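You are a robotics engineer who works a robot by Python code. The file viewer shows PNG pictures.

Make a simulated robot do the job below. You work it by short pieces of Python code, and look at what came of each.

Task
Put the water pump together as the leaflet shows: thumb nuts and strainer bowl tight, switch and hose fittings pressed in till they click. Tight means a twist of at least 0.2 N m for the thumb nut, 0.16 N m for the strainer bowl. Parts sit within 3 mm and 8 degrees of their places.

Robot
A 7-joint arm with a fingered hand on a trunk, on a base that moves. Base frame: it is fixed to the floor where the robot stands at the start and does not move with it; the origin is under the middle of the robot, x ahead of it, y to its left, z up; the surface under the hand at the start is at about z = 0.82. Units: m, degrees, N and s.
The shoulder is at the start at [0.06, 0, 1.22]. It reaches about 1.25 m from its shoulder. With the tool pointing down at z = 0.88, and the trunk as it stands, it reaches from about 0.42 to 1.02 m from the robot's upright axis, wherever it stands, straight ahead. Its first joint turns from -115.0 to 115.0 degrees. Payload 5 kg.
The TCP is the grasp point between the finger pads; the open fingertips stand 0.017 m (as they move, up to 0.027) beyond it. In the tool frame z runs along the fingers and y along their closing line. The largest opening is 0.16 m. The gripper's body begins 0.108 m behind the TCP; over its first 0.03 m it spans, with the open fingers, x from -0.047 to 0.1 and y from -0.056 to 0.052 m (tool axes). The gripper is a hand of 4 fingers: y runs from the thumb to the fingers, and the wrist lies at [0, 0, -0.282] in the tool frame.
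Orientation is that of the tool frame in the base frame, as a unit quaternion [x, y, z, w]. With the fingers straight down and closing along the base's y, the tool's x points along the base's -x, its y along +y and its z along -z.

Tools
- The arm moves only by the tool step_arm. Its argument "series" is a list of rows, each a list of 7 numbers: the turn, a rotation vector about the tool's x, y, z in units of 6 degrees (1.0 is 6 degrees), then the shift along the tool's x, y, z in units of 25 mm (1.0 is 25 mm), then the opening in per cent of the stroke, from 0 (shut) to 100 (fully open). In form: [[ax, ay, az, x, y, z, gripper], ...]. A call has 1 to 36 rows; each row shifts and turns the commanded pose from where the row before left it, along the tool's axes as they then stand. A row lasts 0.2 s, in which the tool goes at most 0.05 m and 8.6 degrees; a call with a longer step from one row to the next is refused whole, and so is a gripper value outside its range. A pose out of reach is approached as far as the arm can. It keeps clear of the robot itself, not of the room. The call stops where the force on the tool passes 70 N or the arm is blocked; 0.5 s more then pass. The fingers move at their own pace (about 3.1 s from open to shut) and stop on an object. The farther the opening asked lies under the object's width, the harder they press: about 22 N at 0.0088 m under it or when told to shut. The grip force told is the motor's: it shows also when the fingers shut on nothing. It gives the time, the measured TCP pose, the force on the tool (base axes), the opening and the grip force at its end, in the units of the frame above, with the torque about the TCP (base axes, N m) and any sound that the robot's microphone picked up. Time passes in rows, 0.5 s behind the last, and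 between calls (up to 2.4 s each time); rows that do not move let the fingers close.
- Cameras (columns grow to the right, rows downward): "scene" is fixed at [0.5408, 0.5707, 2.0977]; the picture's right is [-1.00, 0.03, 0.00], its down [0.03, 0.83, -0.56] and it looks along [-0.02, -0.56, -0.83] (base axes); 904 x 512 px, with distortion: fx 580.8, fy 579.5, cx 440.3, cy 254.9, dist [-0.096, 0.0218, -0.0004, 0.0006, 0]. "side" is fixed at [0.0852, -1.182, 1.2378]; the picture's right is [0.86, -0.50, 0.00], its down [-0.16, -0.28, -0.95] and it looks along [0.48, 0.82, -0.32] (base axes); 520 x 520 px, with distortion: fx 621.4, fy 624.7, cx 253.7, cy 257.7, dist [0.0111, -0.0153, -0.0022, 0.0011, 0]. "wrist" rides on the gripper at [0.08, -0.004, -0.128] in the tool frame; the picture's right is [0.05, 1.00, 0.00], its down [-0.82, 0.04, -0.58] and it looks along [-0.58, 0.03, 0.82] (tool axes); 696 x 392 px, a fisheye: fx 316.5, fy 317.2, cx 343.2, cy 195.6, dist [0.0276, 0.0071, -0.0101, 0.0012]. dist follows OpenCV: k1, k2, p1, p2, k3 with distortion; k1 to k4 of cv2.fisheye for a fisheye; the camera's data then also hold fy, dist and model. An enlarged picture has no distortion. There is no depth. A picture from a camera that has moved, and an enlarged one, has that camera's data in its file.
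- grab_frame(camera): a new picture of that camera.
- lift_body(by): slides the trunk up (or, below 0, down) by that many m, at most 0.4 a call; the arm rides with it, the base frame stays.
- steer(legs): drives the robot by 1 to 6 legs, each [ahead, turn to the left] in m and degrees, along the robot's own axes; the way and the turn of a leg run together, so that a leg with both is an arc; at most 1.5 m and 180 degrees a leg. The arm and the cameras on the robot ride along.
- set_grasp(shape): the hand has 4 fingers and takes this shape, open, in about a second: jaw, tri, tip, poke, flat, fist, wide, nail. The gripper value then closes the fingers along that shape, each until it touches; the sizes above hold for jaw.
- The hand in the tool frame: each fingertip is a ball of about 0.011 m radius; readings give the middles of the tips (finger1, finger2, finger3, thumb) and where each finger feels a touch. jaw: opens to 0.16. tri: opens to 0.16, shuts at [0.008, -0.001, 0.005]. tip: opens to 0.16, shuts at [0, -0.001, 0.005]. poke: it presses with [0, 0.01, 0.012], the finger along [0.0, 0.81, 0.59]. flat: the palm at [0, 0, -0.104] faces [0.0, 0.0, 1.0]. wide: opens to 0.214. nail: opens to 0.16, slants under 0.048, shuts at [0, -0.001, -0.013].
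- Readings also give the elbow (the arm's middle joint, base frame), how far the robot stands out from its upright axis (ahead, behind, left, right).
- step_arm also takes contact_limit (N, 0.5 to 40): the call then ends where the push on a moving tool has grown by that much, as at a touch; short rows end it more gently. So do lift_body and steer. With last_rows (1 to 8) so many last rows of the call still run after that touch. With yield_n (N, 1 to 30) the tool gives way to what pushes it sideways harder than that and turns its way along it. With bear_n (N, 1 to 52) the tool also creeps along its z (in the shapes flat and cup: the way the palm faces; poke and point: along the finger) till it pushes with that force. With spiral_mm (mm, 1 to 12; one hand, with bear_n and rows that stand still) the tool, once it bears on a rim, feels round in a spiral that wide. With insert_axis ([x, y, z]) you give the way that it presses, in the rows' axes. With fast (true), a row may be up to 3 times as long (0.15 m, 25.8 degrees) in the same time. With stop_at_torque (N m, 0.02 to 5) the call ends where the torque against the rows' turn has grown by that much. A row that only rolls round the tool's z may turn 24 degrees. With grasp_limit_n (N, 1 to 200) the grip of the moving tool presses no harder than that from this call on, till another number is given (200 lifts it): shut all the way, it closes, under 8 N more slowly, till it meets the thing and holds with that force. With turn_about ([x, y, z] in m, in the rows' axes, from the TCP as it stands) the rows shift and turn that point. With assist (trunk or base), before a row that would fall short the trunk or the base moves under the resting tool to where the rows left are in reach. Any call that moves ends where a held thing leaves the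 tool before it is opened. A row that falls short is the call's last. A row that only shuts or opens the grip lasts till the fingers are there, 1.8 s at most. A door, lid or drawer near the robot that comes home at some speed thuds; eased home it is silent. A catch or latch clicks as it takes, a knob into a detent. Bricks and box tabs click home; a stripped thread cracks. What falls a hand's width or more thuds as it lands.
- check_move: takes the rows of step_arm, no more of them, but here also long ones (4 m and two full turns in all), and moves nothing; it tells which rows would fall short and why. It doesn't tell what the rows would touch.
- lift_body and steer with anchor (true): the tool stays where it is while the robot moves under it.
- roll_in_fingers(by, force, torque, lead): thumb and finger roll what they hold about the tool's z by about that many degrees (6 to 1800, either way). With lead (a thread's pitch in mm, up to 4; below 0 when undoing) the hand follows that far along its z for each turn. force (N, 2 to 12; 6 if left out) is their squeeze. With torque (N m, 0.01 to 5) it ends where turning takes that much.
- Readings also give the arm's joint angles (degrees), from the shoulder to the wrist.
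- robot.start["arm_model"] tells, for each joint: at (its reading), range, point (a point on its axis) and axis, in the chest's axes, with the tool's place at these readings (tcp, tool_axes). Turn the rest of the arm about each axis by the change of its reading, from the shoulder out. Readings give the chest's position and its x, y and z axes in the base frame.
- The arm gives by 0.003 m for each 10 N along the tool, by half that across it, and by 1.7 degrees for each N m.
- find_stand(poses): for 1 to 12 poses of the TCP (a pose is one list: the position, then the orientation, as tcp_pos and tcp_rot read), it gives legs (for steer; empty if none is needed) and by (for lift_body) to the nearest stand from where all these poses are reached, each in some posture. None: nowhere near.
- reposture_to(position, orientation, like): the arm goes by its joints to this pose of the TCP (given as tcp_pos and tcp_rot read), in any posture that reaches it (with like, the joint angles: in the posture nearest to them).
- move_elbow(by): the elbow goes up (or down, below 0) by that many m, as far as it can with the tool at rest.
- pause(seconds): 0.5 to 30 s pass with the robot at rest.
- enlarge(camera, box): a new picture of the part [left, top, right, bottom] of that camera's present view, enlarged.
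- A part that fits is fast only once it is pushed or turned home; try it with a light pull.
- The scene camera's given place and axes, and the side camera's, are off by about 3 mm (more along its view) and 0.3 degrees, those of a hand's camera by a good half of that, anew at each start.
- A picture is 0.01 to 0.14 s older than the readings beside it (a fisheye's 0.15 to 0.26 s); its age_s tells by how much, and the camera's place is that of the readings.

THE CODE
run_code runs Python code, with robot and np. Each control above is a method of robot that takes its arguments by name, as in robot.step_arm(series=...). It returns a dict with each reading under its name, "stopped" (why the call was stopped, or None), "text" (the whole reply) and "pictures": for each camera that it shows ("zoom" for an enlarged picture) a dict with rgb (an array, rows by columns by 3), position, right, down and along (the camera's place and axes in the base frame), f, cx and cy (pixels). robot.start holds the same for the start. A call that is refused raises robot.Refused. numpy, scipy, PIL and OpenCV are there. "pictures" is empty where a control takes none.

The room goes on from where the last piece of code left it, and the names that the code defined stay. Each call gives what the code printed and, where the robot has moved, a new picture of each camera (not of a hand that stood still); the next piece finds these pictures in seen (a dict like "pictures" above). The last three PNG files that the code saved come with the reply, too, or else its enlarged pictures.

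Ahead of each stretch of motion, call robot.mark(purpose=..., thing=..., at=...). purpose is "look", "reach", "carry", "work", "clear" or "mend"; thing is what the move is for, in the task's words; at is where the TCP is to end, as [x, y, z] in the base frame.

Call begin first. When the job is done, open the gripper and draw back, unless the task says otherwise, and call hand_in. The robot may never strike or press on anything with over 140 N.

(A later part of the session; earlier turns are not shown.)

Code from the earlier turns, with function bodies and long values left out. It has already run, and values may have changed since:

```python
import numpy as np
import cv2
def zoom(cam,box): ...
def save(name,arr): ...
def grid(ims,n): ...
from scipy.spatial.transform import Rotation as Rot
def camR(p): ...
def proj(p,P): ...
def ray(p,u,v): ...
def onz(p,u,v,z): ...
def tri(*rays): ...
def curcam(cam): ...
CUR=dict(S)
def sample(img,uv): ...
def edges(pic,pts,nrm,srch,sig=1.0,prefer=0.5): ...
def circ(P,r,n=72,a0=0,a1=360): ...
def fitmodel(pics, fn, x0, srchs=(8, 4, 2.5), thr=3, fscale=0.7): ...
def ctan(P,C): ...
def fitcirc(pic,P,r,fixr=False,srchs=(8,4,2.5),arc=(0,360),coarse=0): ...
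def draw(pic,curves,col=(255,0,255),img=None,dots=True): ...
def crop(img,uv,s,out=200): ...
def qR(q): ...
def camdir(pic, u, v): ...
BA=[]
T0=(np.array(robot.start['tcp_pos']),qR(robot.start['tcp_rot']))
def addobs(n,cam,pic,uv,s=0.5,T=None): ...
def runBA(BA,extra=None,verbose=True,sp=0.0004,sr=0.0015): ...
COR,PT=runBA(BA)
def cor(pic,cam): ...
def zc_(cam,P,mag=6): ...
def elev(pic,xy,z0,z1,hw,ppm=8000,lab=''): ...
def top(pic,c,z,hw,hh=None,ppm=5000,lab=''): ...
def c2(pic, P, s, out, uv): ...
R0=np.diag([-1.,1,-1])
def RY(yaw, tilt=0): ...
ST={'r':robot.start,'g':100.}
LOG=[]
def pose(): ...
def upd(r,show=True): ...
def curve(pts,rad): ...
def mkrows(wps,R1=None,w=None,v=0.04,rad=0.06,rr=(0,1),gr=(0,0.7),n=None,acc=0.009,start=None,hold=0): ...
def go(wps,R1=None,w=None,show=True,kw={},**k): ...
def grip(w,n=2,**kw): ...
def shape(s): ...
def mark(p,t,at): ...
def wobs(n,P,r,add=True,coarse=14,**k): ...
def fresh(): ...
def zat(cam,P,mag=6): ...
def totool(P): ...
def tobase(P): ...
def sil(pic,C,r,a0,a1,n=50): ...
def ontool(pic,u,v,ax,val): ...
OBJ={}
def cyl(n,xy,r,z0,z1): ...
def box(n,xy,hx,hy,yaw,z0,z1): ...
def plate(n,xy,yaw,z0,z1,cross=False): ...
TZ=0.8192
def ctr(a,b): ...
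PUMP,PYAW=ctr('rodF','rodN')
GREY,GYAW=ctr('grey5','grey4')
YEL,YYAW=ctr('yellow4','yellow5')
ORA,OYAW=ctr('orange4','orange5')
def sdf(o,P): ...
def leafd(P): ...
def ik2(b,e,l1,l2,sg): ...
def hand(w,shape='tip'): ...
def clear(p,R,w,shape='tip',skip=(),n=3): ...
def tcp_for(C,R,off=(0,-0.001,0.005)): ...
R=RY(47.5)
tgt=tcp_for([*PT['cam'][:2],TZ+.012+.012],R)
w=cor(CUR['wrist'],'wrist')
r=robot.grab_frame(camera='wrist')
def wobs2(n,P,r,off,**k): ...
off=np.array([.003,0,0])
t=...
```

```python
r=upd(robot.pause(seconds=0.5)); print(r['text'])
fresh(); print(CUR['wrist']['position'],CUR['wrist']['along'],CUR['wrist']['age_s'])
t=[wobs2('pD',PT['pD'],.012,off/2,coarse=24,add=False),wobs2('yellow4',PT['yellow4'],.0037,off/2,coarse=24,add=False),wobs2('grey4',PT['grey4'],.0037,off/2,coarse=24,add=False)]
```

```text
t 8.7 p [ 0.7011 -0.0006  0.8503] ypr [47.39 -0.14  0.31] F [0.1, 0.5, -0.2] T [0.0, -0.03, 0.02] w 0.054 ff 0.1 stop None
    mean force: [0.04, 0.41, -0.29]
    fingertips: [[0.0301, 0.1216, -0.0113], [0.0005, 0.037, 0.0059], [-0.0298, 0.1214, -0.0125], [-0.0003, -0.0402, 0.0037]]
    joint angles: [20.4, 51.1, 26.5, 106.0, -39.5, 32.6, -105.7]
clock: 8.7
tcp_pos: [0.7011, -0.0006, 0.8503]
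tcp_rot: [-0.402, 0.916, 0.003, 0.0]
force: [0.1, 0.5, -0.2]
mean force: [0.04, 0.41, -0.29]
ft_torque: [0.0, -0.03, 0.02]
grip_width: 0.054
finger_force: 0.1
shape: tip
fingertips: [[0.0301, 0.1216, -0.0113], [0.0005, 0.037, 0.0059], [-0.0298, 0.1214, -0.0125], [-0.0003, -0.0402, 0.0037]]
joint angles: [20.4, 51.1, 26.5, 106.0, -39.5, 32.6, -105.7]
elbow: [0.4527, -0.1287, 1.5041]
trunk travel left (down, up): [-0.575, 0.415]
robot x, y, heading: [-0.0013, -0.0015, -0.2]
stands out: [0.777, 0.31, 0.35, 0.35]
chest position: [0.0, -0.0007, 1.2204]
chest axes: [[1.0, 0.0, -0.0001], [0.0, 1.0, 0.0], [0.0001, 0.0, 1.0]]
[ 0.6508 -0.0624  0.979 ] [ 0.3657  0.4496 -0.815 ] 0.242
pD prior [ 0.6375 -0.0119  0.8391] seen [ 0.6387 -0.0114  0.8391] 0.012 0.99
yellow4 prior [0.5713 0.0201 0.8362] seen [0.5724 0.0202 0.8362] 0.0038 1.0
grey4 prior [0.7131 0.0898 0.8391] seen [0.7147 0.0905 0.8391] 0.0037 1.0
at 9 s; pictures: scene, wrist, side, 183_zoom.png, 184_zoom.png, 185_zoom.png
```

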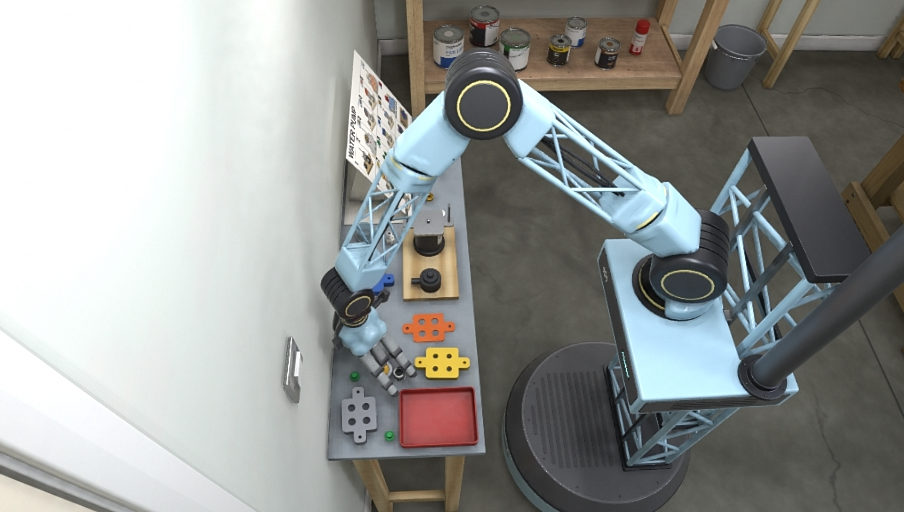

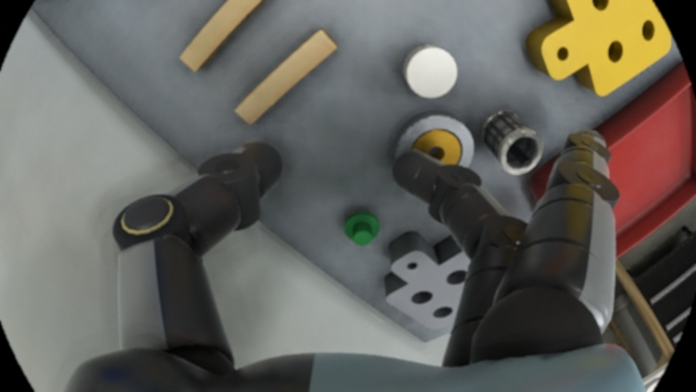

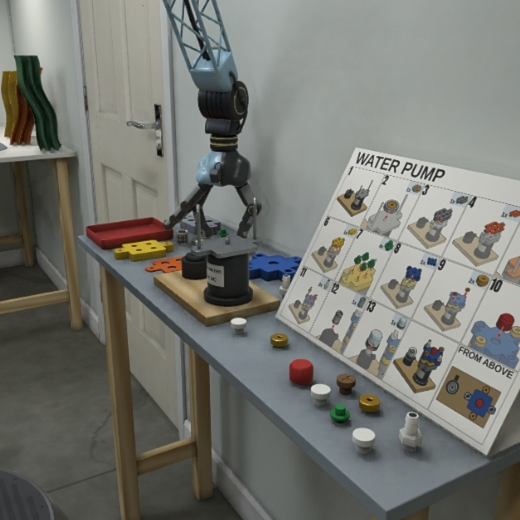

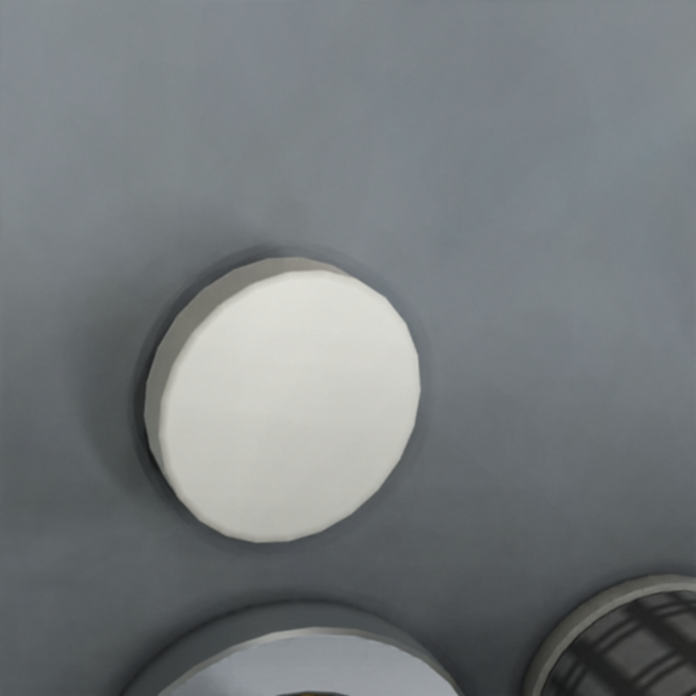

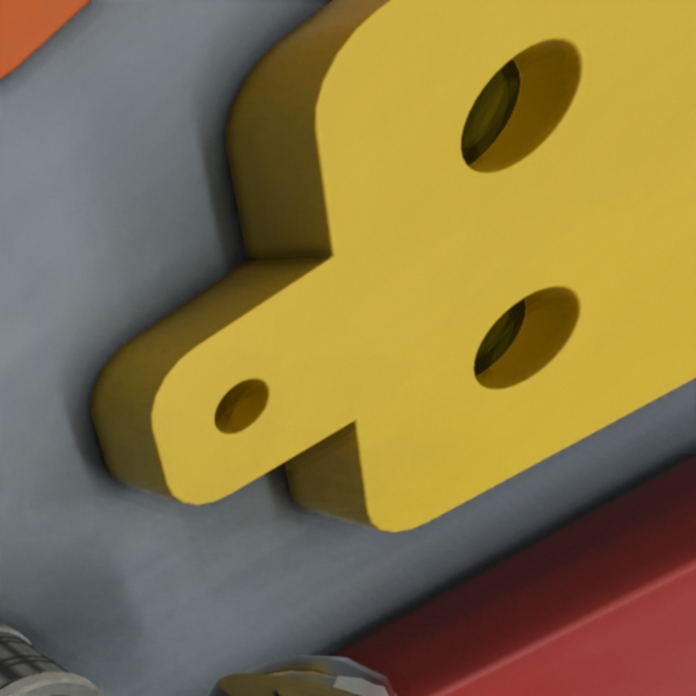

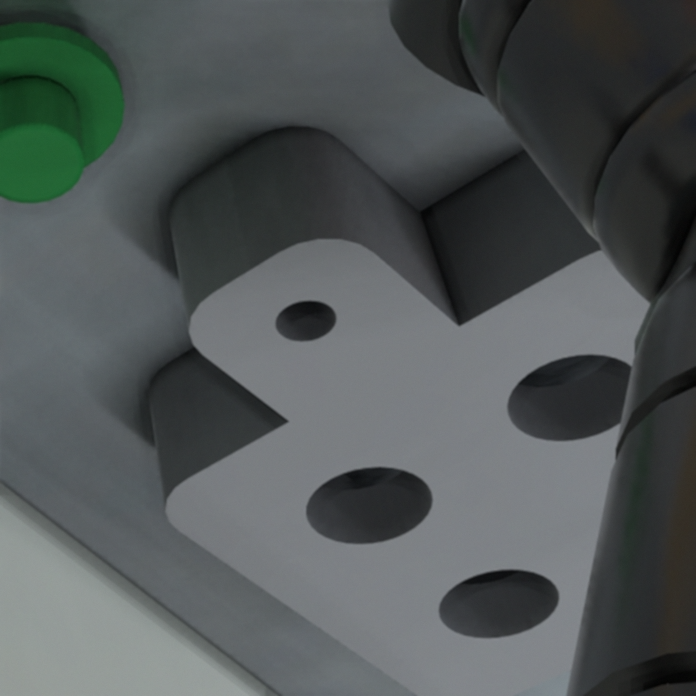

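```python
BA[:]=[b_ for b_ in BA if not(b_[1]=='wrist' and abs(b_[2][0]-0.651)<1e-3) and b_[0]!='cam']
off=np.array([.0028,.0004,0])
t=[wobs2(n,PT[n],r_,off,coarse=6) for n,r_ in (('pD',.012),('yellow4',.0037),('grey4',.0037),('grey0',.0085),('grey1',.0085),('grey2',.0085),('g2',.006),('yellow0',.0064),('yellow2',.0064),('yellow1',.0064))]
save('c.png',grid(t,5))
for sp,sr in((.0004,.0015),(.002,.003)):
    C_,P_=runBA(BA,sp=sp,sr=sr); print({n:P_[n] for n in('pD','grey4','rodN','pA')})
# fingertip fits
ft=np.array(ST['r']['fingertips']); t=[]
for i,r_,arc in((1,.011,(125,265)),(3,.013,(-85,15))):
    C0=tobase(ft[i]); pic=zc_('wrist',C0); p,R=pose()
    fn=lambda x,j: sil(pic,C0+R@np.array([x[0],x[1],0]),r_,*arc)
    x,q=fitmodel(pic,fn,[0,0],srchs=(12,8,4,2.5),thr=1); print(i,ft[i],x,q)
    t.append(draw(pic,[fn(x,0)[0]]))
pic=zc_('side',tobase(ft[1])); 
t.append(cv2.resize(draw(pic,[sil(pic,tobase(ft[i]),r_,0,360)[0] for i,r_ in((0,.011),(1,.011),(2,.011),(3,.013))]),(696,696)))
save('a.png',np.hstack(t))
```

```text
pD prior [ 0.6388 -0.0115  0.8391] seen [ 0.6387 -0.0114  0.8391] 0.012 1.0
yellow4 prior [0.5726 0.0205 0.8362] seen [0.5725 0.0202 0.8362] 0.0038 1.0
grey4 prior [0.7144 0.0902 0.8391] seen [0.7148 0.0905 0.8391] 0.0037 1.0
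grey0 prior [0.7276 0.1274 0.8391] seen [0.728  0.1276 0.8391] 0.0085 1.0
grey1 prior [0.6957 0.1249 0.8391] seen [0.696  0.1252 0.8391] 0.0085 0.86
grey2 prior [0.7252 0.1593 0.8391] seen [0.7256 0.1597 0.8391] 0.0085 1.0
g2 prior [0.7246 0.0486 0.8385] seen [0.7251 0.0484 0.8385] 0.0061 0.82
yellow0 prior [0.5359 0.0062 0.8362] seen [0.5357 0.0058 0.8362] 0.0064 1.0
yellow2 prior [0.5374 0.0381 0.8362] seen [0.5372 0.0378 0.8362] 0.0064 1.0
yellow1 prior [0.5039 0.0076 0.8362] seen [0.5038 0.0072 0.8362] 0.0064 1.0
rms 0.47154002041858173 worst [('rodFb', 'wrist', np.float64(1.4)), ('g4', 'wrist', np.float64(1.3)), ('rodF', 'scene', np.float64(1.1)), ('g2', 'scene', np.float64(1.0)), ('blueC', 'wrist', np.float64(0.9)), ('nut2', 'scene', np.float64(0.9))]
scene [-1.9306  1.55    0.4827] [-0.1307  0.0999  0.1926]
side [-0.2953  0.3682  2.9854] [-0.0719 -0.0106  0.0136]
wrist [ 3.1378  0.7665 -0.8039] [-0.1077 -0.0041  0.0396]
views [[-0.2747 -0.0772  0.1009 -0.024  -0.0107  0.0033]
 [ 0.2399  0.3353 -0.1913 -0.0445 -0.0125 -0.0065]
 [ 0.1304 -0.209   0.0721  0.0425  0.0223  0.013 ]]
{'pD': array([ 0.6372, -0.0091,  0.8396]), 'grey4': array([0.7129, 0.0925, 0.839 ]), 'rodN': array([ 0.4897, -0.3147,  1.003 ]), 'pA': array([ 0.4814, -0.7398,  0.8393])}
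rms 0.4363449813466205 worst [('rodFb', 'wrist', np.float64(1.4)), ('g4', 'wrist', np.float64(1.3)), ('g2', 'scene', np.float64(1.0)), ('rodF', 'scene', np.float64(0.9)), ('rodN', 'scene', np.float64(0.8)), ('nut2', 'scene', np.float64(0.8))]
scene [-1.3392  0.4531  0.3622] [-0.1131  0.0914  0.1713]
side [0.9154 1.0203 0.94  ] [-0.0553 -0.0448  0.0005]
wrist [ 1.1448  0.2088 -1.433 ] [-0.0864  0.0357  0.0233]
views [[-1.1277  0.1005 -0.1496 -0.0671  0.0489  0.0147]
 [ 0.8831  0.8084 -0.1773 -0.0217 -0.0541 -0.0199]
 [ 1.4025 -0.6945 -0.2936  0.0038  0.0408  0.0286]]
{'pD': array([ 0.6368, -0.0106,  0.8398]), 'grey4': array([0.7124, 0.0911, 0.8393]), 'rodN': array([ 0.4893, -0.3166,  1.0032]), 'pA': array([ 0.4812, -0.7419,  0.8395])}
1 [0.0005 0.037  0.0059] [ 0.0006 -0.0008] 0.64
3 [-0.0003 -0.0402  0.0037] [-0.0002 -0.0009] 0.48
at 9 s; pictures: c.png
```

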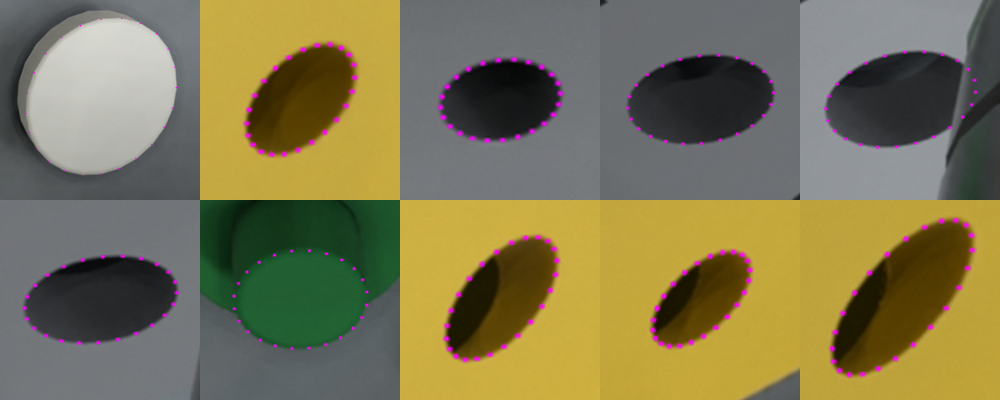

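```python
COR,PT2=runBA(BA,sp=.0015,sr=.002,verbose=False); old=dict(PT); PT.update(PT2)
for n in('pC','brown','bowl','red','orange4'): PT[n]=PT[n]+np.array([.0008,0.0003,0])
print(COR)
def seen_at(P,r,cam='wrist',coarse=20,srchs=(4,2.5),show=None,**k):
    pc=zc_(cam,P); C,rr,q=fitcirc(pc,P,r,coarse=coarse,srchs=srchs,**k)
    if show is not None:
        show.append(crop(draw(pc,[circ(C,rr,36)]),proj(pc,C)[0],max(100,3*rr*pc['f']/np.linalg.norm(C-pc['position'])),300))
    return C,round(float(rr),5),round(float(q),2)
t=[]
a1=seen_at([.660,.032,.8287],.0222,show=t,coarse=30); a2=seen_at(a1[0],.0138,show=t,coarse=6); a3=seen_at(PT['pD']+off,.012,show=t); a4=seen_at(PT['grey4']+off,.0037,show=t)
print(a1,a2,a3[0]-PT['pD'],a4[0]-PT['grey4']); save('a.png',grid(t,4))
PT['cam']=a1[0]-(a3[0]-PT['pD']); print(PT['cam'])
def rebuild():
    global PUMP,PYAW,GREY,GYAW,YEL,YYAW,ORA,OYAW
    PUMP,PYAW=ctr('rodF','rodN');GREY,GYAW=ctr('grey5','grey4'); YEL,YYAW=ctr('yellow4','yellow5');ORA,OYAW=ctr('orange4','orange5')
    for n in OBJ:
        if n in PT: OBJ[n]=[(o[0],PT[n][:2].copy())+o[2:] for o in OBJ[n]]
    plate('grey',GREY,GYAW,TZ,.839);plate('yellow',YEL,YYAW,TZ,.836);plate('orange',ORA,OYAW,TZ,.823);plate('blue',PT['blueC'],0.4,TZ,.839,True)
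rebuild(); TZ=0.8195
for yaw in range(-70,100,10):
    R=RY(yaw,0); print(yaw,clear(tcp_for([*PT['cam'][:2],TZ+.0125],R),R,.052,skip=['cam']))
```

```text
{'scene': array([-0.0015,  0.0007,  0.0004, -0.002 ,  0.0016,  0.0031]), 'side': array([ 0.0008,  0.001 ,  0.0013, -0.001 , -0.0007, -0.    ]), 'wrist': array([ 0.0015,  0.0004, -0.0013, -0.0018,  0.0006,  0.0005])}
(array([0.66  , 0.0338, 0.8287]), 0.02235, 0.44) (array([0.66  , 0.0338, 0.8287]), 0.01438, 0.54) [ 0.0013 -0.0001  0.    ] [ 0.0014 -0.      0.    ]
[0.6587 0.034  0.8287]
-70 [(-17.6, 'wall'), (3.3, 'screen'), (5.5, 'g2')]
-60 [(-13.3, 'wall'), (-2.0, 'grey'), (2.3, 'pD')]
-50 [(-5.4, 'wall'), (-5.0, 'pD'), (-2.0, 'grey')]
-40 [(-11.3, 'pD'), (-2.0, 'grey'), (5.9, 'wall')]
-30 [(-15.4, 'pD'), (-2.0, 'grey'), (20.3, 'wall')]
-20 [(-15.3, 'pD'), (-2.0, 'grey'), (27.6, 'g3')]
-10 [(-10.2, 'pD'), (-2.0, 'grey'), (17.9, 'g3')]
0 [(-3.4, 'pD'), (-2.0, 'grey'), (2.6, 'tray')]
10 [(-5.0, 'tray'), (-1.7, 'grey'), (3.9, 'pD')]
20 [(-5.0, 'tray'), (9.0, 'screen'), (10.9, 'pD')]
30 [(-5.0, 'tray'), (2.7, 'screen'), (17.5, 'pD')]
40 [(-5.0, 'tray'), (-3.9, 'screen'), (23.9, 'pD')]
50 [(-10.9, 'screen'), (-5.0, 'tray'), (20.2, 'yellow')]
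60 [(-18.2, 'screen'), (-5.0, 'tray'), (3.5, 'yellow')]
70 [(-21.5, 'screen'), (-5.0, 'tray'), (1.0, 'yellow')]
80 [(-15.6, 'screen'), (-4.1, 'tray'), (1.0, 'yellow')]
90 [(-8.4, 'screen'), (1.0, 'yellow'), (5.3, 'g2')]
at 9 s; pictures: a.png
```

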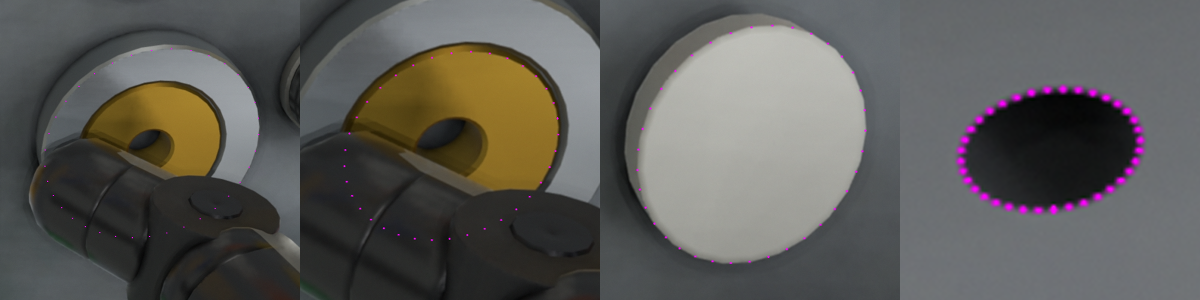

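```python
OBJ['tray']=[]
for xy,hx,hy in(([.5322,.090],.085,.002),([.5322,.219],.085,.002),([.615,.154],.002,.066),([.449,.154],.002,.066)): box('tray',xy,hx,hy,0,TZ,.842)
for sh in('tip',):
  for yaw in range(10,45,4):
    R=RY(yaw,0); print(sh,yaw,clear(tcp_for([*PT['cam'][:2],TZ+.0125],R),R,.054,sh,skip=['cam'],n=4))
```

```text
tip 10 [(-3.2, 'tray'), (-1.7, 'grey'), (4.0, 'pD'), (15.5, 'screen')]
tip 14 [(3.2, 'grey'), (3.3, 'tray'), (6.8, 'pD'), (13.0, 'screen')]
tip 18 [(9.6, 'pD'), (10.4, 'tray'), (10.5, 'screen'), (10.7, 'grey')]
tip 22 [(8.0, 'screen'), (11.1, 'tray'), (12.4, 'pD'), (17.6, 'g3')]
tip 26 [(5.3, 'tray'), (5.4, 'screen'), (15.1, 'pD'), (19.6, 'g3')]
tip 30 [(-2.0, 'tray'), (2.8, 'screen'), (17.8, 'pD'), (23.7, 'g3')]
tip 34 [(-5.0, 'tray'), (0.2, 'screen'), (20.5, 'pD'), (29.2, 'g3')]
tip 38 [(-2.7, 'tray'), (-2.4, 'screen'), (23.1, 'pD'), (30.8, 'bar1')]
tip 42 [(-5.2, 'screen'), (2.9, 'tray'), (25.6, 'pD'), (32.4, 'bar1')]
at 9 s; pictures: none, as the robot has not moved
```

```python
def pathclear(rows,shape='tip',skip=(),start=None,w0=None):
    p,R=pose() if start is None else start; best={}; w=ST['r']['grip_width'] if w0 is None else w0
    for i,r in enumerate(rows):
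        for h in range(2):
            p=p+R@np.array(r[3:6])*.0125; R=R@Rot.from_rotvec(np.radians(np.array(r[:3])*3)).as_matrix()
            w+=np.clip(r[6]*.0016-w,-.005,.005)
            for d,k in clear(p,R,w,shape,skip,4):
                if d<best.get(k,(1e9,))[0]: best[k]=(d,i)
    return sorted([(v[0],k,v[1]) for k,v in best.items()])[:4]
def go(wps,R1=None,w=None,show=True,kw={},skip=(),minc=1.0,dry=False,**k):
    rows,g1=mkrows(wps,R1,w,**k)
    pc=pathclear(rows,ST['r']['shape'],skip); print('rows',len(rows),'target',np.array(wps[-1]),'clear',pc)
    if dry: print(robot.check_move(series=rows[:36])['text']); return rows
    assert len(rows)<=36,len(rows)
    assert pc[0][0]>=minc,'too close'
    r=robot.step_arm(series=rows,**kw); ST['g']=g1
    return upd(r,show)
R=RY(20); tgt=tcp_for([*(PT['cam'][:2]+[.001,0]),TZ+.012+.012],R); p,_=pose()
mark('reach','cam bearing',tgt-[0,0,.012])
go([p+[-.003,.003,.024],tgt+[0,0,.026],tgt],R,w=0.057,rr=(0.2,0.75),v=0.02,acc=.006,rad=.02,hold=2)
t=[];a1=seen_at(PT['cam'],.0222,show=t,coarse=30); a2=seen_at(a1[0],.00495,show=t,coarse=6); a3=seen_at(PT['pD'],.012,show=t); a4=seen_at(PT['grey4'],.0037,show=t,coarse=30)
print(a1,a2,a3[0]-PT['pD'],a4[0]-PT['grey4'],totool(a1[0])); save('a.png',grid(t,4))
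```

```text
rows 12 target [0.6594 0.0349 0.8485] clear [(5.8, 'wall', 0), (6.0, 'cam', 0), (10.2, 'screen', 0), (11.7, 'bar1', 0)]
t 11.2 p [0.6563 0.0351 0.8493] ypr [20.4  -0.3  -0.29] F [1.2, 0.7, 0.4] T [-0.03, 0.01, 0.01] w 0.0557 ff 0.1 stop None
    mean force: [0.04, 0.07, -0.7]
    fingertips: [[0.0301, 0.1216, -0.0113], [0.0003, 0.0391, 0.0059], [-0.0298, 0.1214, -0.0125], [0.0005, -0.0405, 0.0042]]
    joint angles: [11.2, 46.8, 18.2, 113.0, -32.7, 25.1, -78.7]
    joints allow a turn about the tool's z of: [330.0, -120.0]
(array([0.6592, 0.034 , 0.8287]), 0.02253, 0.83) (array([0.6592, 0.0339, 0.8287]), 0.00501, 0.75) [ 0.0001 -0.0002  0.    ] [0.001  0.0007 0.    ] [-0.0022 -0.0019  0.0206]
at 11 s; pictures: scene, wrist, side, a.png
```

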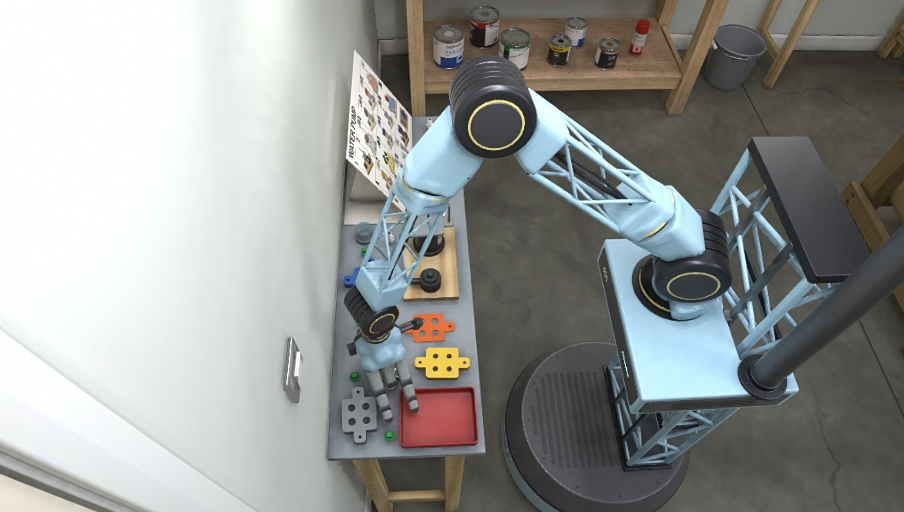

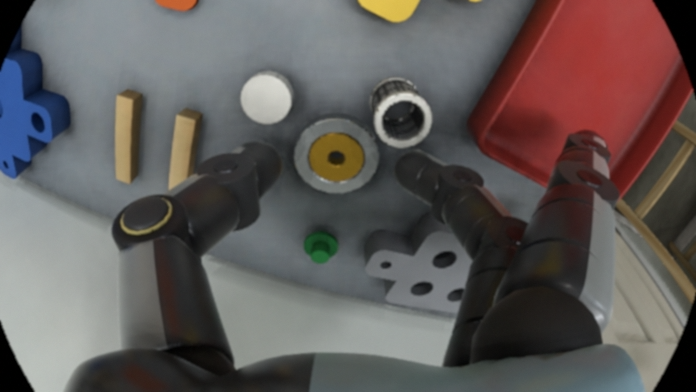

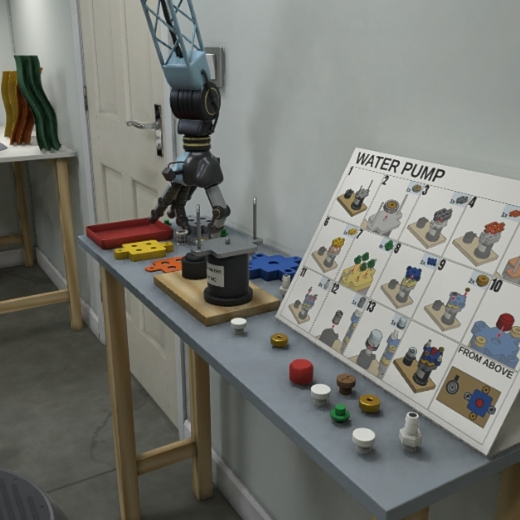

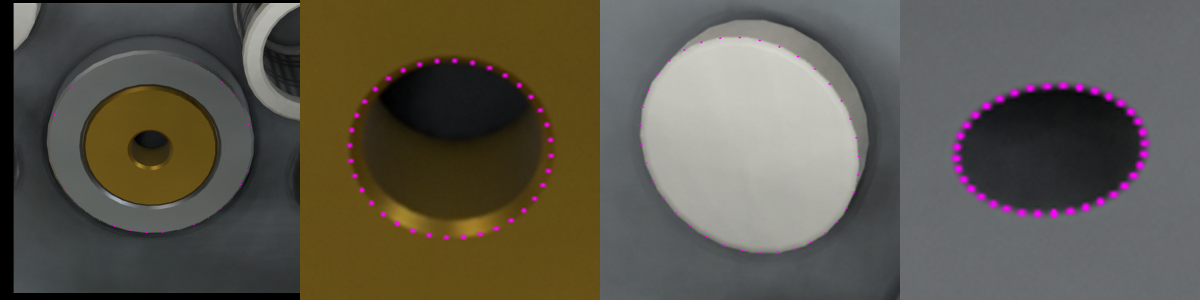

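```python
ST['cmd']=(np.array(pose()[0])-np.array([-.0012,0,-.0001]), None)
# commanded orientation: replay
Rm=[qR(l['tcp_rot']) for l in LOG]
def eul(R): return np.round(Rot.from_matrix(R@R0.T).as_euler('ZYX',degrees=True),2)
Rc=T0[1]
for Rstart,Rt in((Rm[0],RY(0)),(Rm[1],RY(47.5)),(Rm[3],RY(20))): Rc=Rc@Rstart.T@Rt; print(eul(Rc))
ST['cmd']=(ST['cmd'][0],Rc)
def send(rows,show=True,**kw):
    r=robot.step_arm(series=rows,**kw); ST['g']=rows[-1][6]; p,R=ST['cmd']
    for x in rows: p=p+R@np.array(x[3:6])*.025; R=R@Rot.from_rotvec(np.radians(np.array(x[:3])*6)).as_matrix()
    upd(r,show)
    if show: print('    meas-cmd mm',np.round((pose()[0]-p)*1000,1),'cmd ypr',eul(R))
    ST['cmd']=pose() if (r['stopped'] or 'bear_n' in kw or 'yield_n' in kw) else (p,R)
    return r
def go(wps,R1=None,w=None,show=True,kw={},skip=(),minc=1.0,dry=False,**k):
    rows,g1=mkrows(wps,R1,w,start=ST['cmd'],**k)
    pc=pathclear(rows,ST['r']['shape'],skip,start=ST['cmd']); print('rows',len(rows),'target',np.array(wps[-1]),'clear',pc)
    if dry: print(robot.check_move(series=rows[:36])['text']); return rows
    assert len(rows)<=36,len(rows)
    assert pc[0][0]>=minc,'too close'
    return send(rows,show,**kw)
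def rel(ds,w=None,hold=0,n=None,rot=None,**kw):
    # straight relative legs in base axes: list of (vector, rows)
    p,R=ST['cmd']; g=ST['g'] if w is None else w/0.0016; rows=[]
    for j,(d,n) in enumerate(ds):
        rv=np.zeros(3) if (rot is None or j) else R.T@np.array(rot)/n
        for i in range(n):
            rows.append([float(v) for v in np.r_[rv/6,R.T@np.array(d)/n/.025,g]]); R=R@Rot.from_rotvec(np.radians(rv)).as_matrix()
    return send(rows+[[0,0,0,0,0,0,float(g)]]*hold,**kw)
def grip(w,n=1,**kw): return send([[0,0,0,0,0,0,float(w/0.0016)]]*n,**kw)
d=a1[0]-tobase([0,-.001,.0206]); d[2]=0; print(d)
rel([(d+[0,0,-.006],2),([0,0,-.010],4)],contact_limit=3)
t=[];a1=seen_at(PT['cam'],.0222,show=t,coarse=30); print(a1,totool(a1[0]))
```

```text
[0. 0. 0.]
[47.5  -0.08  0.08]
[20.11 -0.06 -0.24]
[ 0.0024 -0.0001  0.    ]
t 12.8 p [0.6606 0.0364 0.8389] ypr [20.4  -0.3  -0.29] F [-0.3, -0.9, 1.6] T [0.02, 0.0, 0.01] w 0.0561 ff 0.1 stop stopped in row 6: the force on the tool changed by as much as was asked; the commanded pose now lies on the row's line, as far along as the tool got
    fingertips: [[0.0301, 0.1216, -0.0113], [0.0003, 0.0391, 0.0059], [-0.0298, 0.1214, -0.0125], [0.0005, -0.0405, 0.0042]]
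    touch: [-, [0.0034, 0.0378, 0.0178], -, -]
    joint angles: [10.8, 48.0, 17.7, 112.1, -33.0, 24.6, -78.5]
    joints allow a turn about the tool's z of: [330.0, -120.0]
    stopped in row 6: the force on the tool changed by as much as was asked; the commanded pose now lies on the row's line, as far along as the tool got
    meas-cmd mm [0.7 1.4 5.5] cmd ypr [20.11 -0.06 -0.24]
(array([0.6586, 0.0333, 0.8287]), 0.02238, 0.86) [ 0.003  -0.0021  0.0102]
at 13 s; pictures: scene, wrist, side, 213_zoom.png
```

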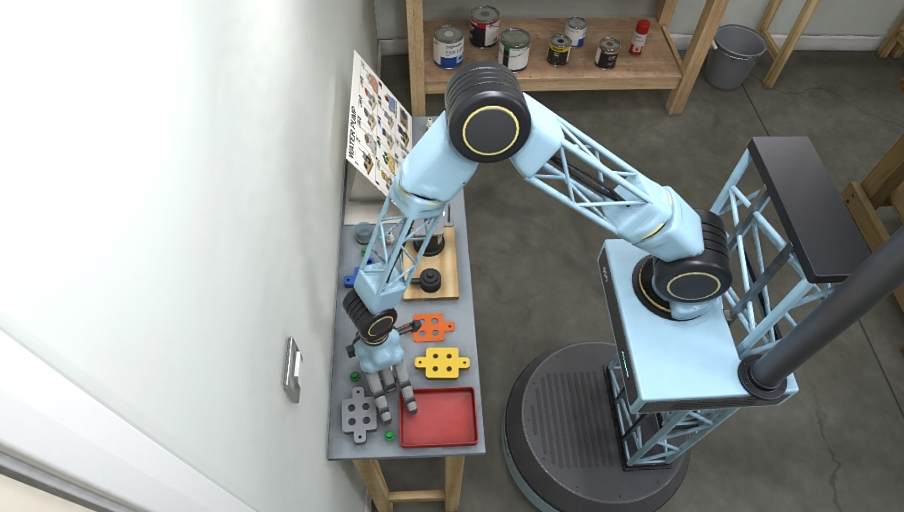

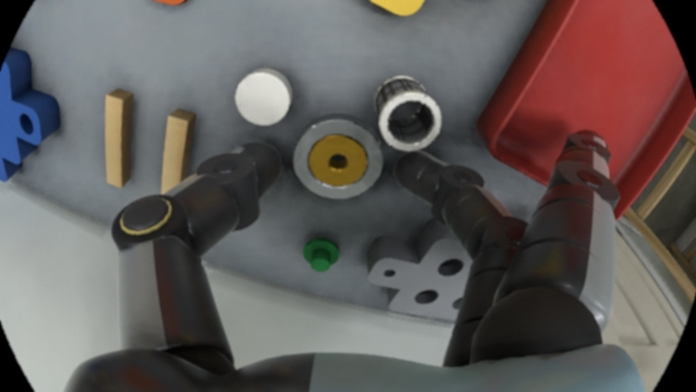

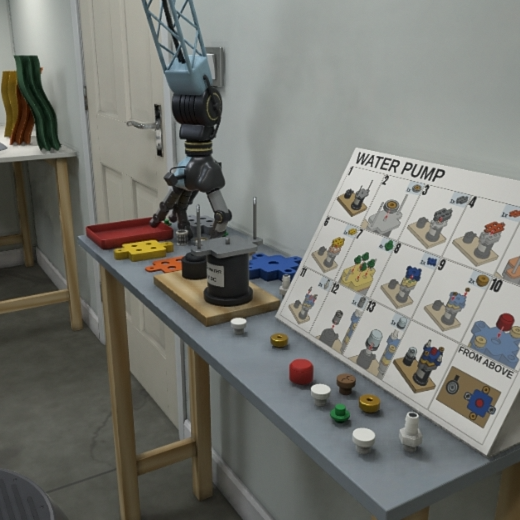

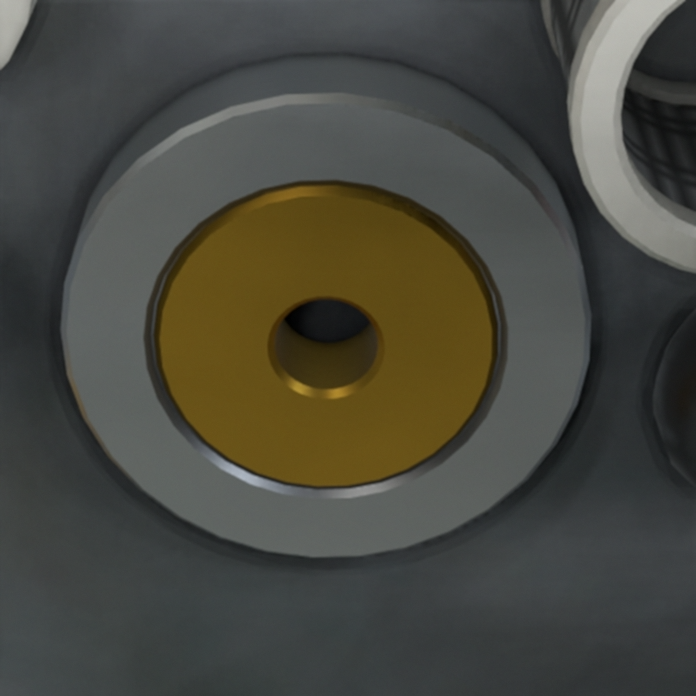

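```python
p,R=pose()
send([[0,0,0,.002/.025,-.0008/.025,0,.050/.0016],[0,0,0,0,0,0,.036/.0016],[0,0,0,0,0,0,.036/.0016],[0,0,0,0,0,0,.036/.0016]],grasp_limit_n=12)
t=[];a1=seen_at(PT['cam'],.0222,show=t,coarse=30); print(a1,totool(a1[0]))
```

```text
t 14.5 p [0.6591 0.0331 0.8414] ypr [20.4  -0.43 -0.19] F [-0.4, -1.8, 5.7] T [-0.01, -0.02, 0.0] w 0.0385 ff 5.1 stop None
    mean force: [-0.17, -0.61, 5.11]
    fingertips: [[0.0296, 0.1089, -0.004], [0.0009, 0.0269, 0.0053], [-0.0297, 0.1089, -0.0047], [-0.0002, -0.0306, 0.0031]]
    touch: [-, [-0.0016, 0.0212, 0.0109], -, [0.001, -0.0227, 0.0112]]
    joint angles: [10.9, 47.7, 17.7, 112.5, -33.1, 24.5, -78.6]
    joints allow a turn about the tool's z of: [330.0, -120.0]
    meas-cmd mm [ 0.1 -1.9  2.5] cmd ypr [20.4  -0.3  -0.29]
(array([0.6598, 0.0332, 0.8287]), 0.0225, 0.61) [-0.0006 -0.0001  0.0127]
at 14 s; pictures: scene, wrist, side, 217_zoom.png
```

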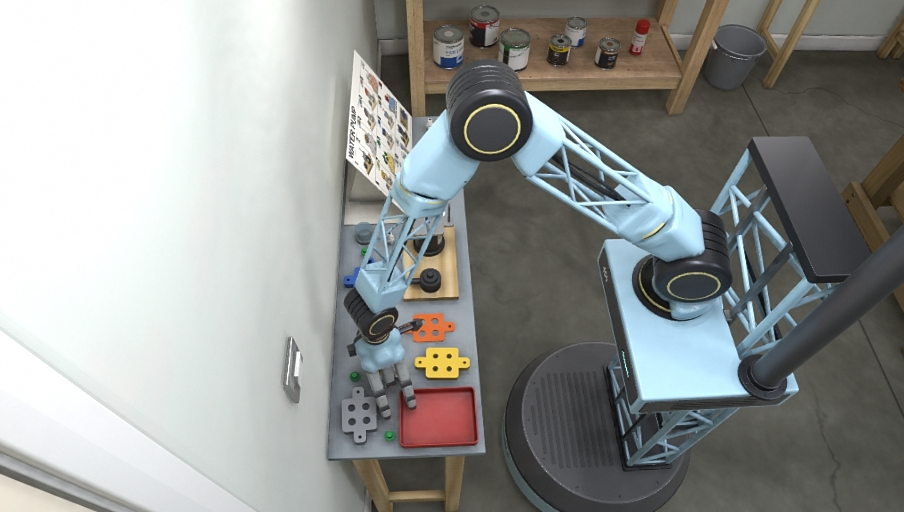

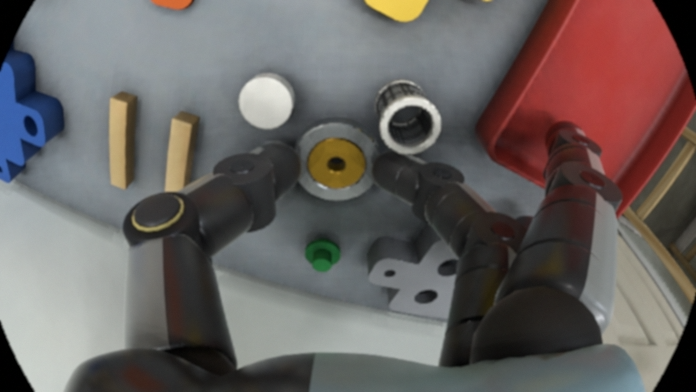

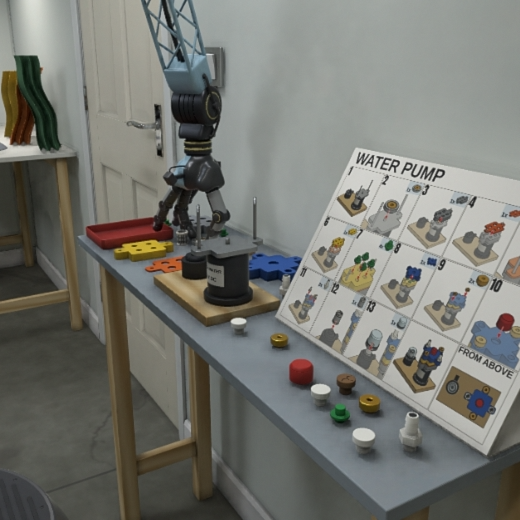

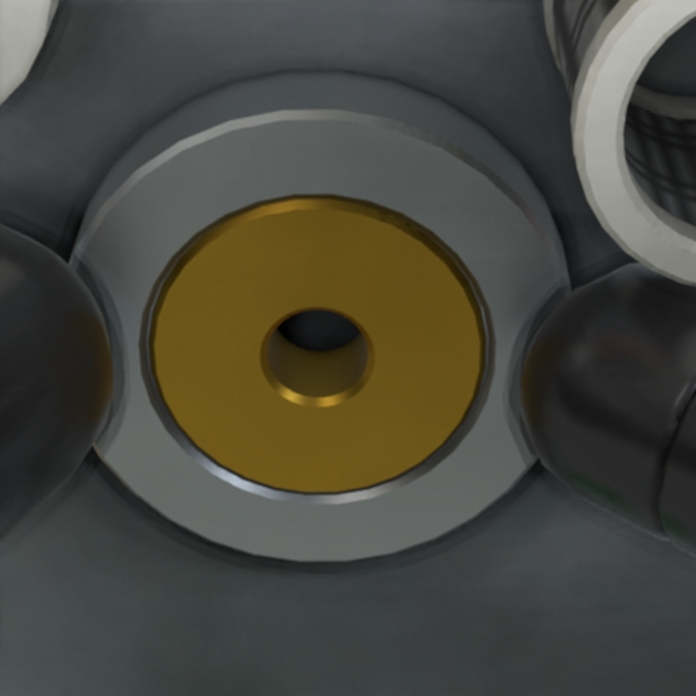

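```python
def send(rows,show=True,**kw):
    r=robot.step_arm(series=rows,**kw); ST['g']=rows[-1][6]; p,R=ST['cmd']; track=[(p,R)]
    for x in rows: p=p+R@np.array(x[3:6])*.025; R=R@Rot.from_rotvec(np.radians(np.array(x[:3])*6)).as_matrix(); track.append((p,R))
    upd(r,show); m=pose()[0]
    if r['stopped'] and 'row' in r['stopped'] and not('bear_n' in kw or 'yield_n' in kw):
        import re; i=int(re.search(r'row (\d+)',r['stopped']).group(1)); a,b=track[i-1][0],track[i][0]; ST['g']=rows[i-1][6]
        u=(b-a)/max(np.linalg.norm(b-a),1e-9); p=a+u*((m-a)@u); R=track[i][1]
    elif 'yield_n' in kw or 'spiral_mm' in kw or r['stopped']: p=m
    elif 'bear_n' in kw: p=np.r_[p[:2],m[2]-0.0003*r['force'][2]]
    if show: print('    meas-cmd mm',np.round((m-p)*1000,1),'cmd ypr',eul(R))
    ST['cmd']=(p,R); return r
ST['cmd']=(np.array([.6583,.0336,.8389]),Rc)
mark('mend','cam bearing',[.659,.034,.838])
g=.047/.0016; g2=.035/.0016
send([[0,0,0,0,0,0,g],[0,0,0,0,0,.0015/.025,g],[0,0,0,0,0,.0012/.025,g],[0,0,0,0,0,0,g],[0,0,0,0,0,0,g2],[0,0,0,0,0,0,g2],[0,0,0,0,0,0,g2]],grasp_limit_n=14)
t=[];a1=seen_at(PT['cam'],.00495,show=t,coarse=30); print(a1,totool(a1[0]))
```

```text
t 18.0 p [0.659  0.0331 0.838 ] ypr [20.28 -0.17 -0.38] F [-0.4, -0.9, 6.6] T [-0.13, -0.01, 0.01] w 0.0406 ff 5.1 stop None
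    mean force: [-0.06, -0.33, 8.29]
    fingertips: [[0.0298, 0.1176, -0.0085], [0.0007, 0.0288, 0.007], [-0.0296, 0.1166, -0.0083], [-0.0006, -0.0328, 0.0041]]
    touch: [-, [0.0, 0.0231, 0.0124], -, [0.002, -0.0304, 0.0128]]
    joint angles: [10.6, 47.9, 17.3, 112.3, -33.3, 24.3, -78.3]
    joints allow a turn about the tool's z of: [330.0, -120.0]
    meas-cmd mm [ 0.7 -0.5  1.8] cmd ypr [20.11 -0.06 -0.24]
(array([0.661 , 0.0317, 0.8287]), 0.0049, 0.65) [-0.0014 -0.0019  0.0093]
at 18 s; pictures: scene, wrist, side, 221_zoom.png
```

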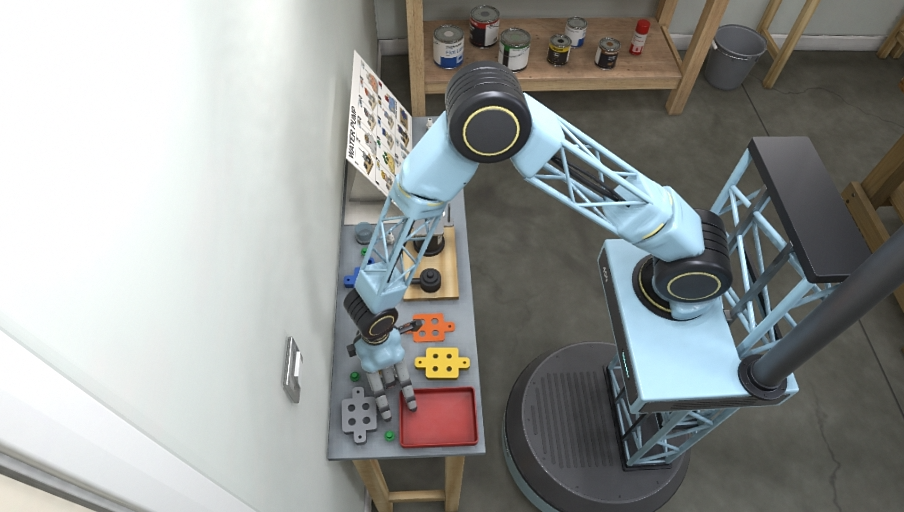

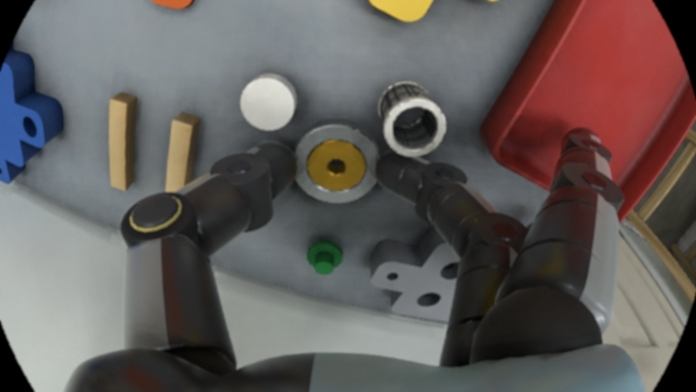

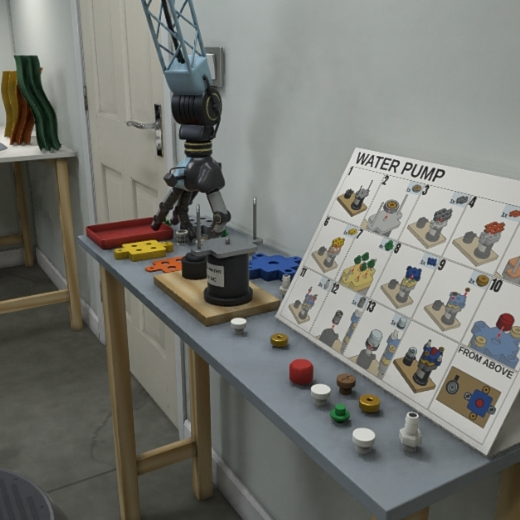

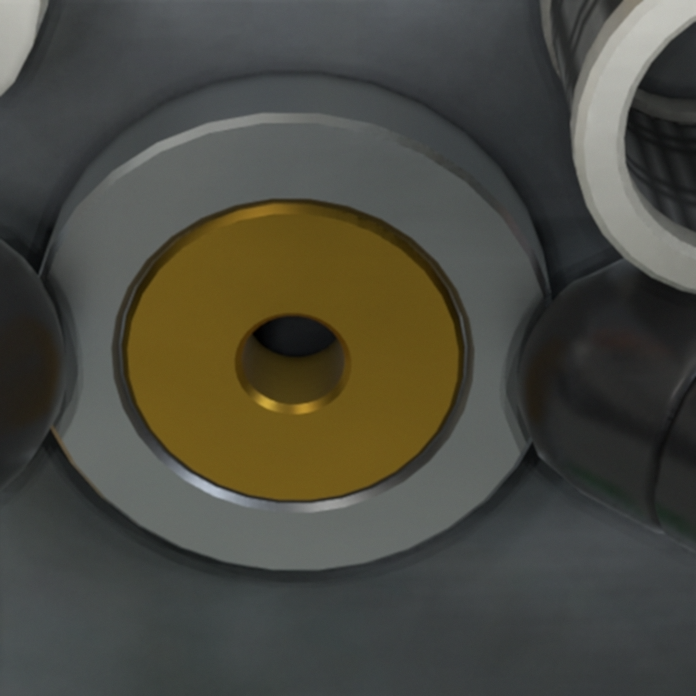

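```python
mark('carry','cam bearing',[PUMP[0],PUMP[1],0.95])
rel([([0,0,.004],1),([0,0,.036],5)],hold=2)
def heldcirc(z,r,xy=(0,-.001),show=None,coarse=20,**k):
    P=tobase([xy[0],xy[1],z]); C,rr,q=seen_at(P,r,show=show,coarse=coarse,**k); return totool(C),rr,q
t=[]; print(heldcirc(.0095,.0222,show=t),heldcirc(.0095,.00495,show=t))
t.append(cv2.resize(zat('side',tobase([0,0,.01]))['rgb'],(300,300)))
save('a.png',grid(t,3))
```

```text
t 19.3 p [0.6569 0.0343 0.8511] ypr [20.39 -0.21 -0.15] F [0.7, -0.5, 0.6] T [-0.01, 0.02, 0.0] w 0.0354 ff 0.0 stop stopped in row 4: the held thing left the tool; the commanded pose is now the measured one
    fingertips: [[0.0304, 0.1238, -0.0151], [0.0006, 0.0283, 0.0056], [-0.0292, 0.1242, -0.0145], [-0.0004, -0.0292, 0.0048]]
    joint angles: [11.5, 46.7, 18.3, 112.9, -32.7, 25.2, -78.9]
    joints allow a turn about the tool's z of: [330.0, -120.0]
    stopped in row 4: the held thing left the tool; the commanded pose is now the measured one
    meas-cmd mm [-1.4  0.7  0. ] cmd ypr [20.11 -0.06 -0.24]
(array([ 0.0022, -0.0004,  0.0095]), 0.02214, 0.07) (array([ 0.0002, -0.0005,  0.0095]), 0.0053, 0.12)
at 19 s; pictures: scene, wrist, side, a.png
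```

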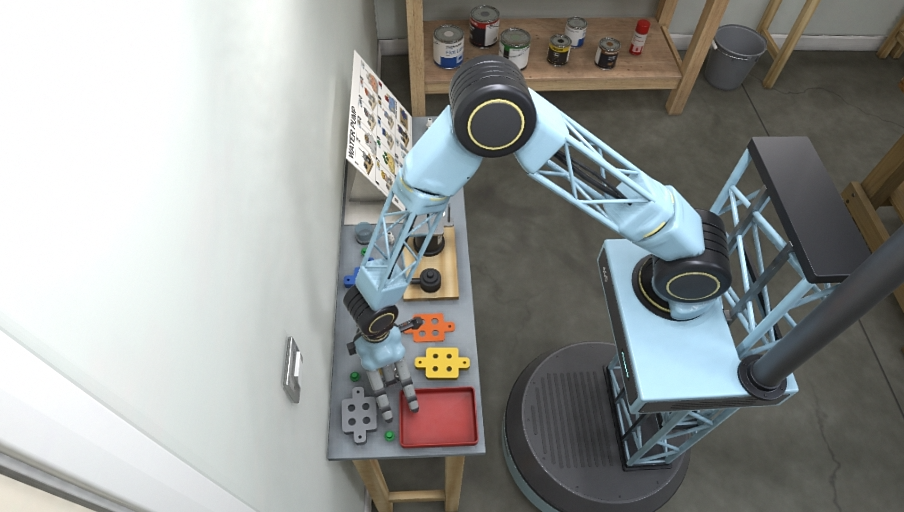

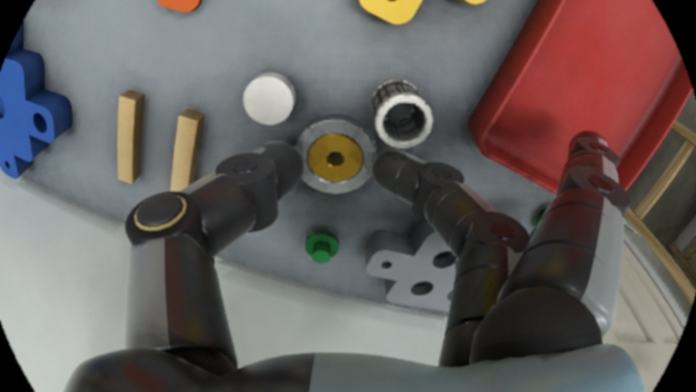

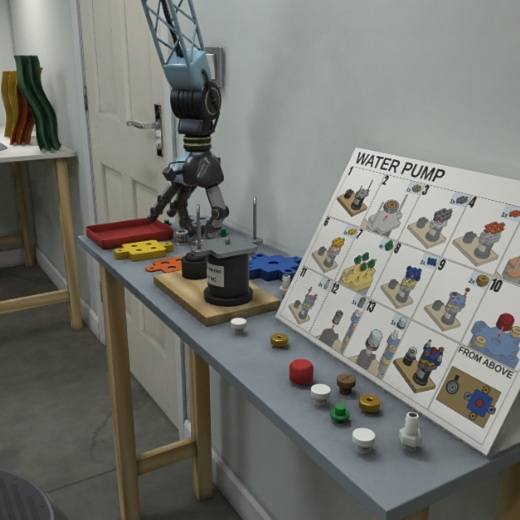

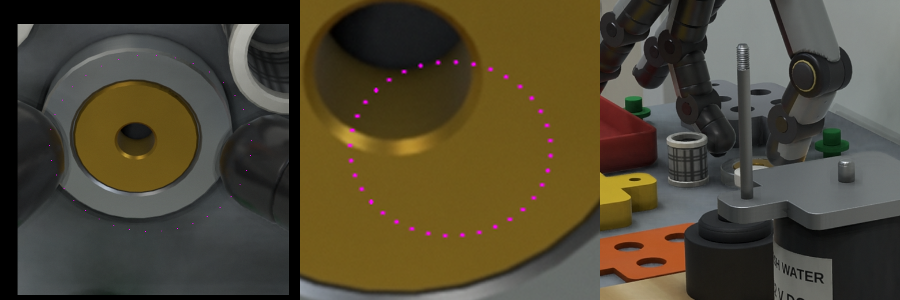

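```python
mark('mend','cam bearing',[.659,.033,.835])
ST['cmd']=pose()
go([[.6585,.0335,.870]],RY(20),n=3,v=.01,skip=['cam'])
shape('nail')
go([[.6585,.0335,.862]],RY(20),w=.0478,n=10,gr=(0,.1),hold=2,skip=['cam'],minc=-5)
a=zat('side',tobase([0,0,-.01])); b=zat('wrist',tobase([0,0,0]),3)
save('a.png',np.hstack([cv2.resize(a['rgb'],(696,696)),b['rgb']]))
```

```text
rows 3 target [0.6585 0.0335 0.87  ] clear [(6.3, 'screen', 0), (11.7, 'pD', 0), (23.1, 'tray', 0), (25.3, 'grey', 0)]
t 20.2 p [0.6582 0.0338 0.8699] ypr [19.81 -0.3  -0.28] F [-0.8, 0.5, 0.1] T [0.01, -0.01, 0.01] w 0.0343 ff 0.0 stop None
    fingertips: [[0.0298, 0.1251, -0.0146], [0.0006, 0.0283, 0.0056], [-0.0298, 0.1254, -0.0144], [-0.0004, -0.0292, 0.0048]]
    joint angles: [12.4, 44.9, 19.5, 113.2, -31.8, 26.8, -79.4]
    joints allow a turn about the tool's z of: [330.0, -120.0]
    meas-cmd mm [-0.3  0.3 -0.1] cmd ypr [20.  0.  0.]
t 21.1 p [0.6584 0.0336 0.8696] ypr [19.81 -0.19 -0.27] F [-0.4, 0.1, 0.4] T [0.01, -0.02, -0.02] w 0.1581 ff 0.1 stop None
    fingertips: [[0.0298, 0.1251, -0.0146], [0.0007, 0.0872, 0.0067], [-0.0298, 0.1254, -0.0144], [0.0, -0.0886, 0.0064]]
    joint angles: [12.5, 45.0, 19.5, 113.1, -31.8, 26.9, -79.4]
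rows 12 target [0.6585 0.0335 0.862 ] clear [(9.2, 'screen', 10), (13.9, 'tray', 0), (17.0, 'pD', 11), (20.8, 'bar1', 3)]
t 25.8 p [0.6593 0.0314 0.8615] ypr [19.81 -0.19 -0.27] F [0.2, -0.3, -0.4] T [0.01, 0.01, -0.02] w 0.0488 ff 0.1 stop None
    mean force: [0.05, -0.07, -0.46]
    fingertips: [[0.0298, 0.1251, -0.0146], [0.0006, 0.0349, -0.0128], [-0.0298, 0.1254, -0.0144], [0.0002, -0.0366, -0.0139]]
    joint angles: [12.1, 45.8, 19.0, 112.9, -32.2, 26.2, -79.1]
    joints allow a turn about the tool's z of: [330.0, -120.0]
    meas-cmd mm [ 0.8 -2.1 -0.5] cmd ypr [20.  0.  0.]
at 26 s; pictures: scene, wrist, side, a.png
```

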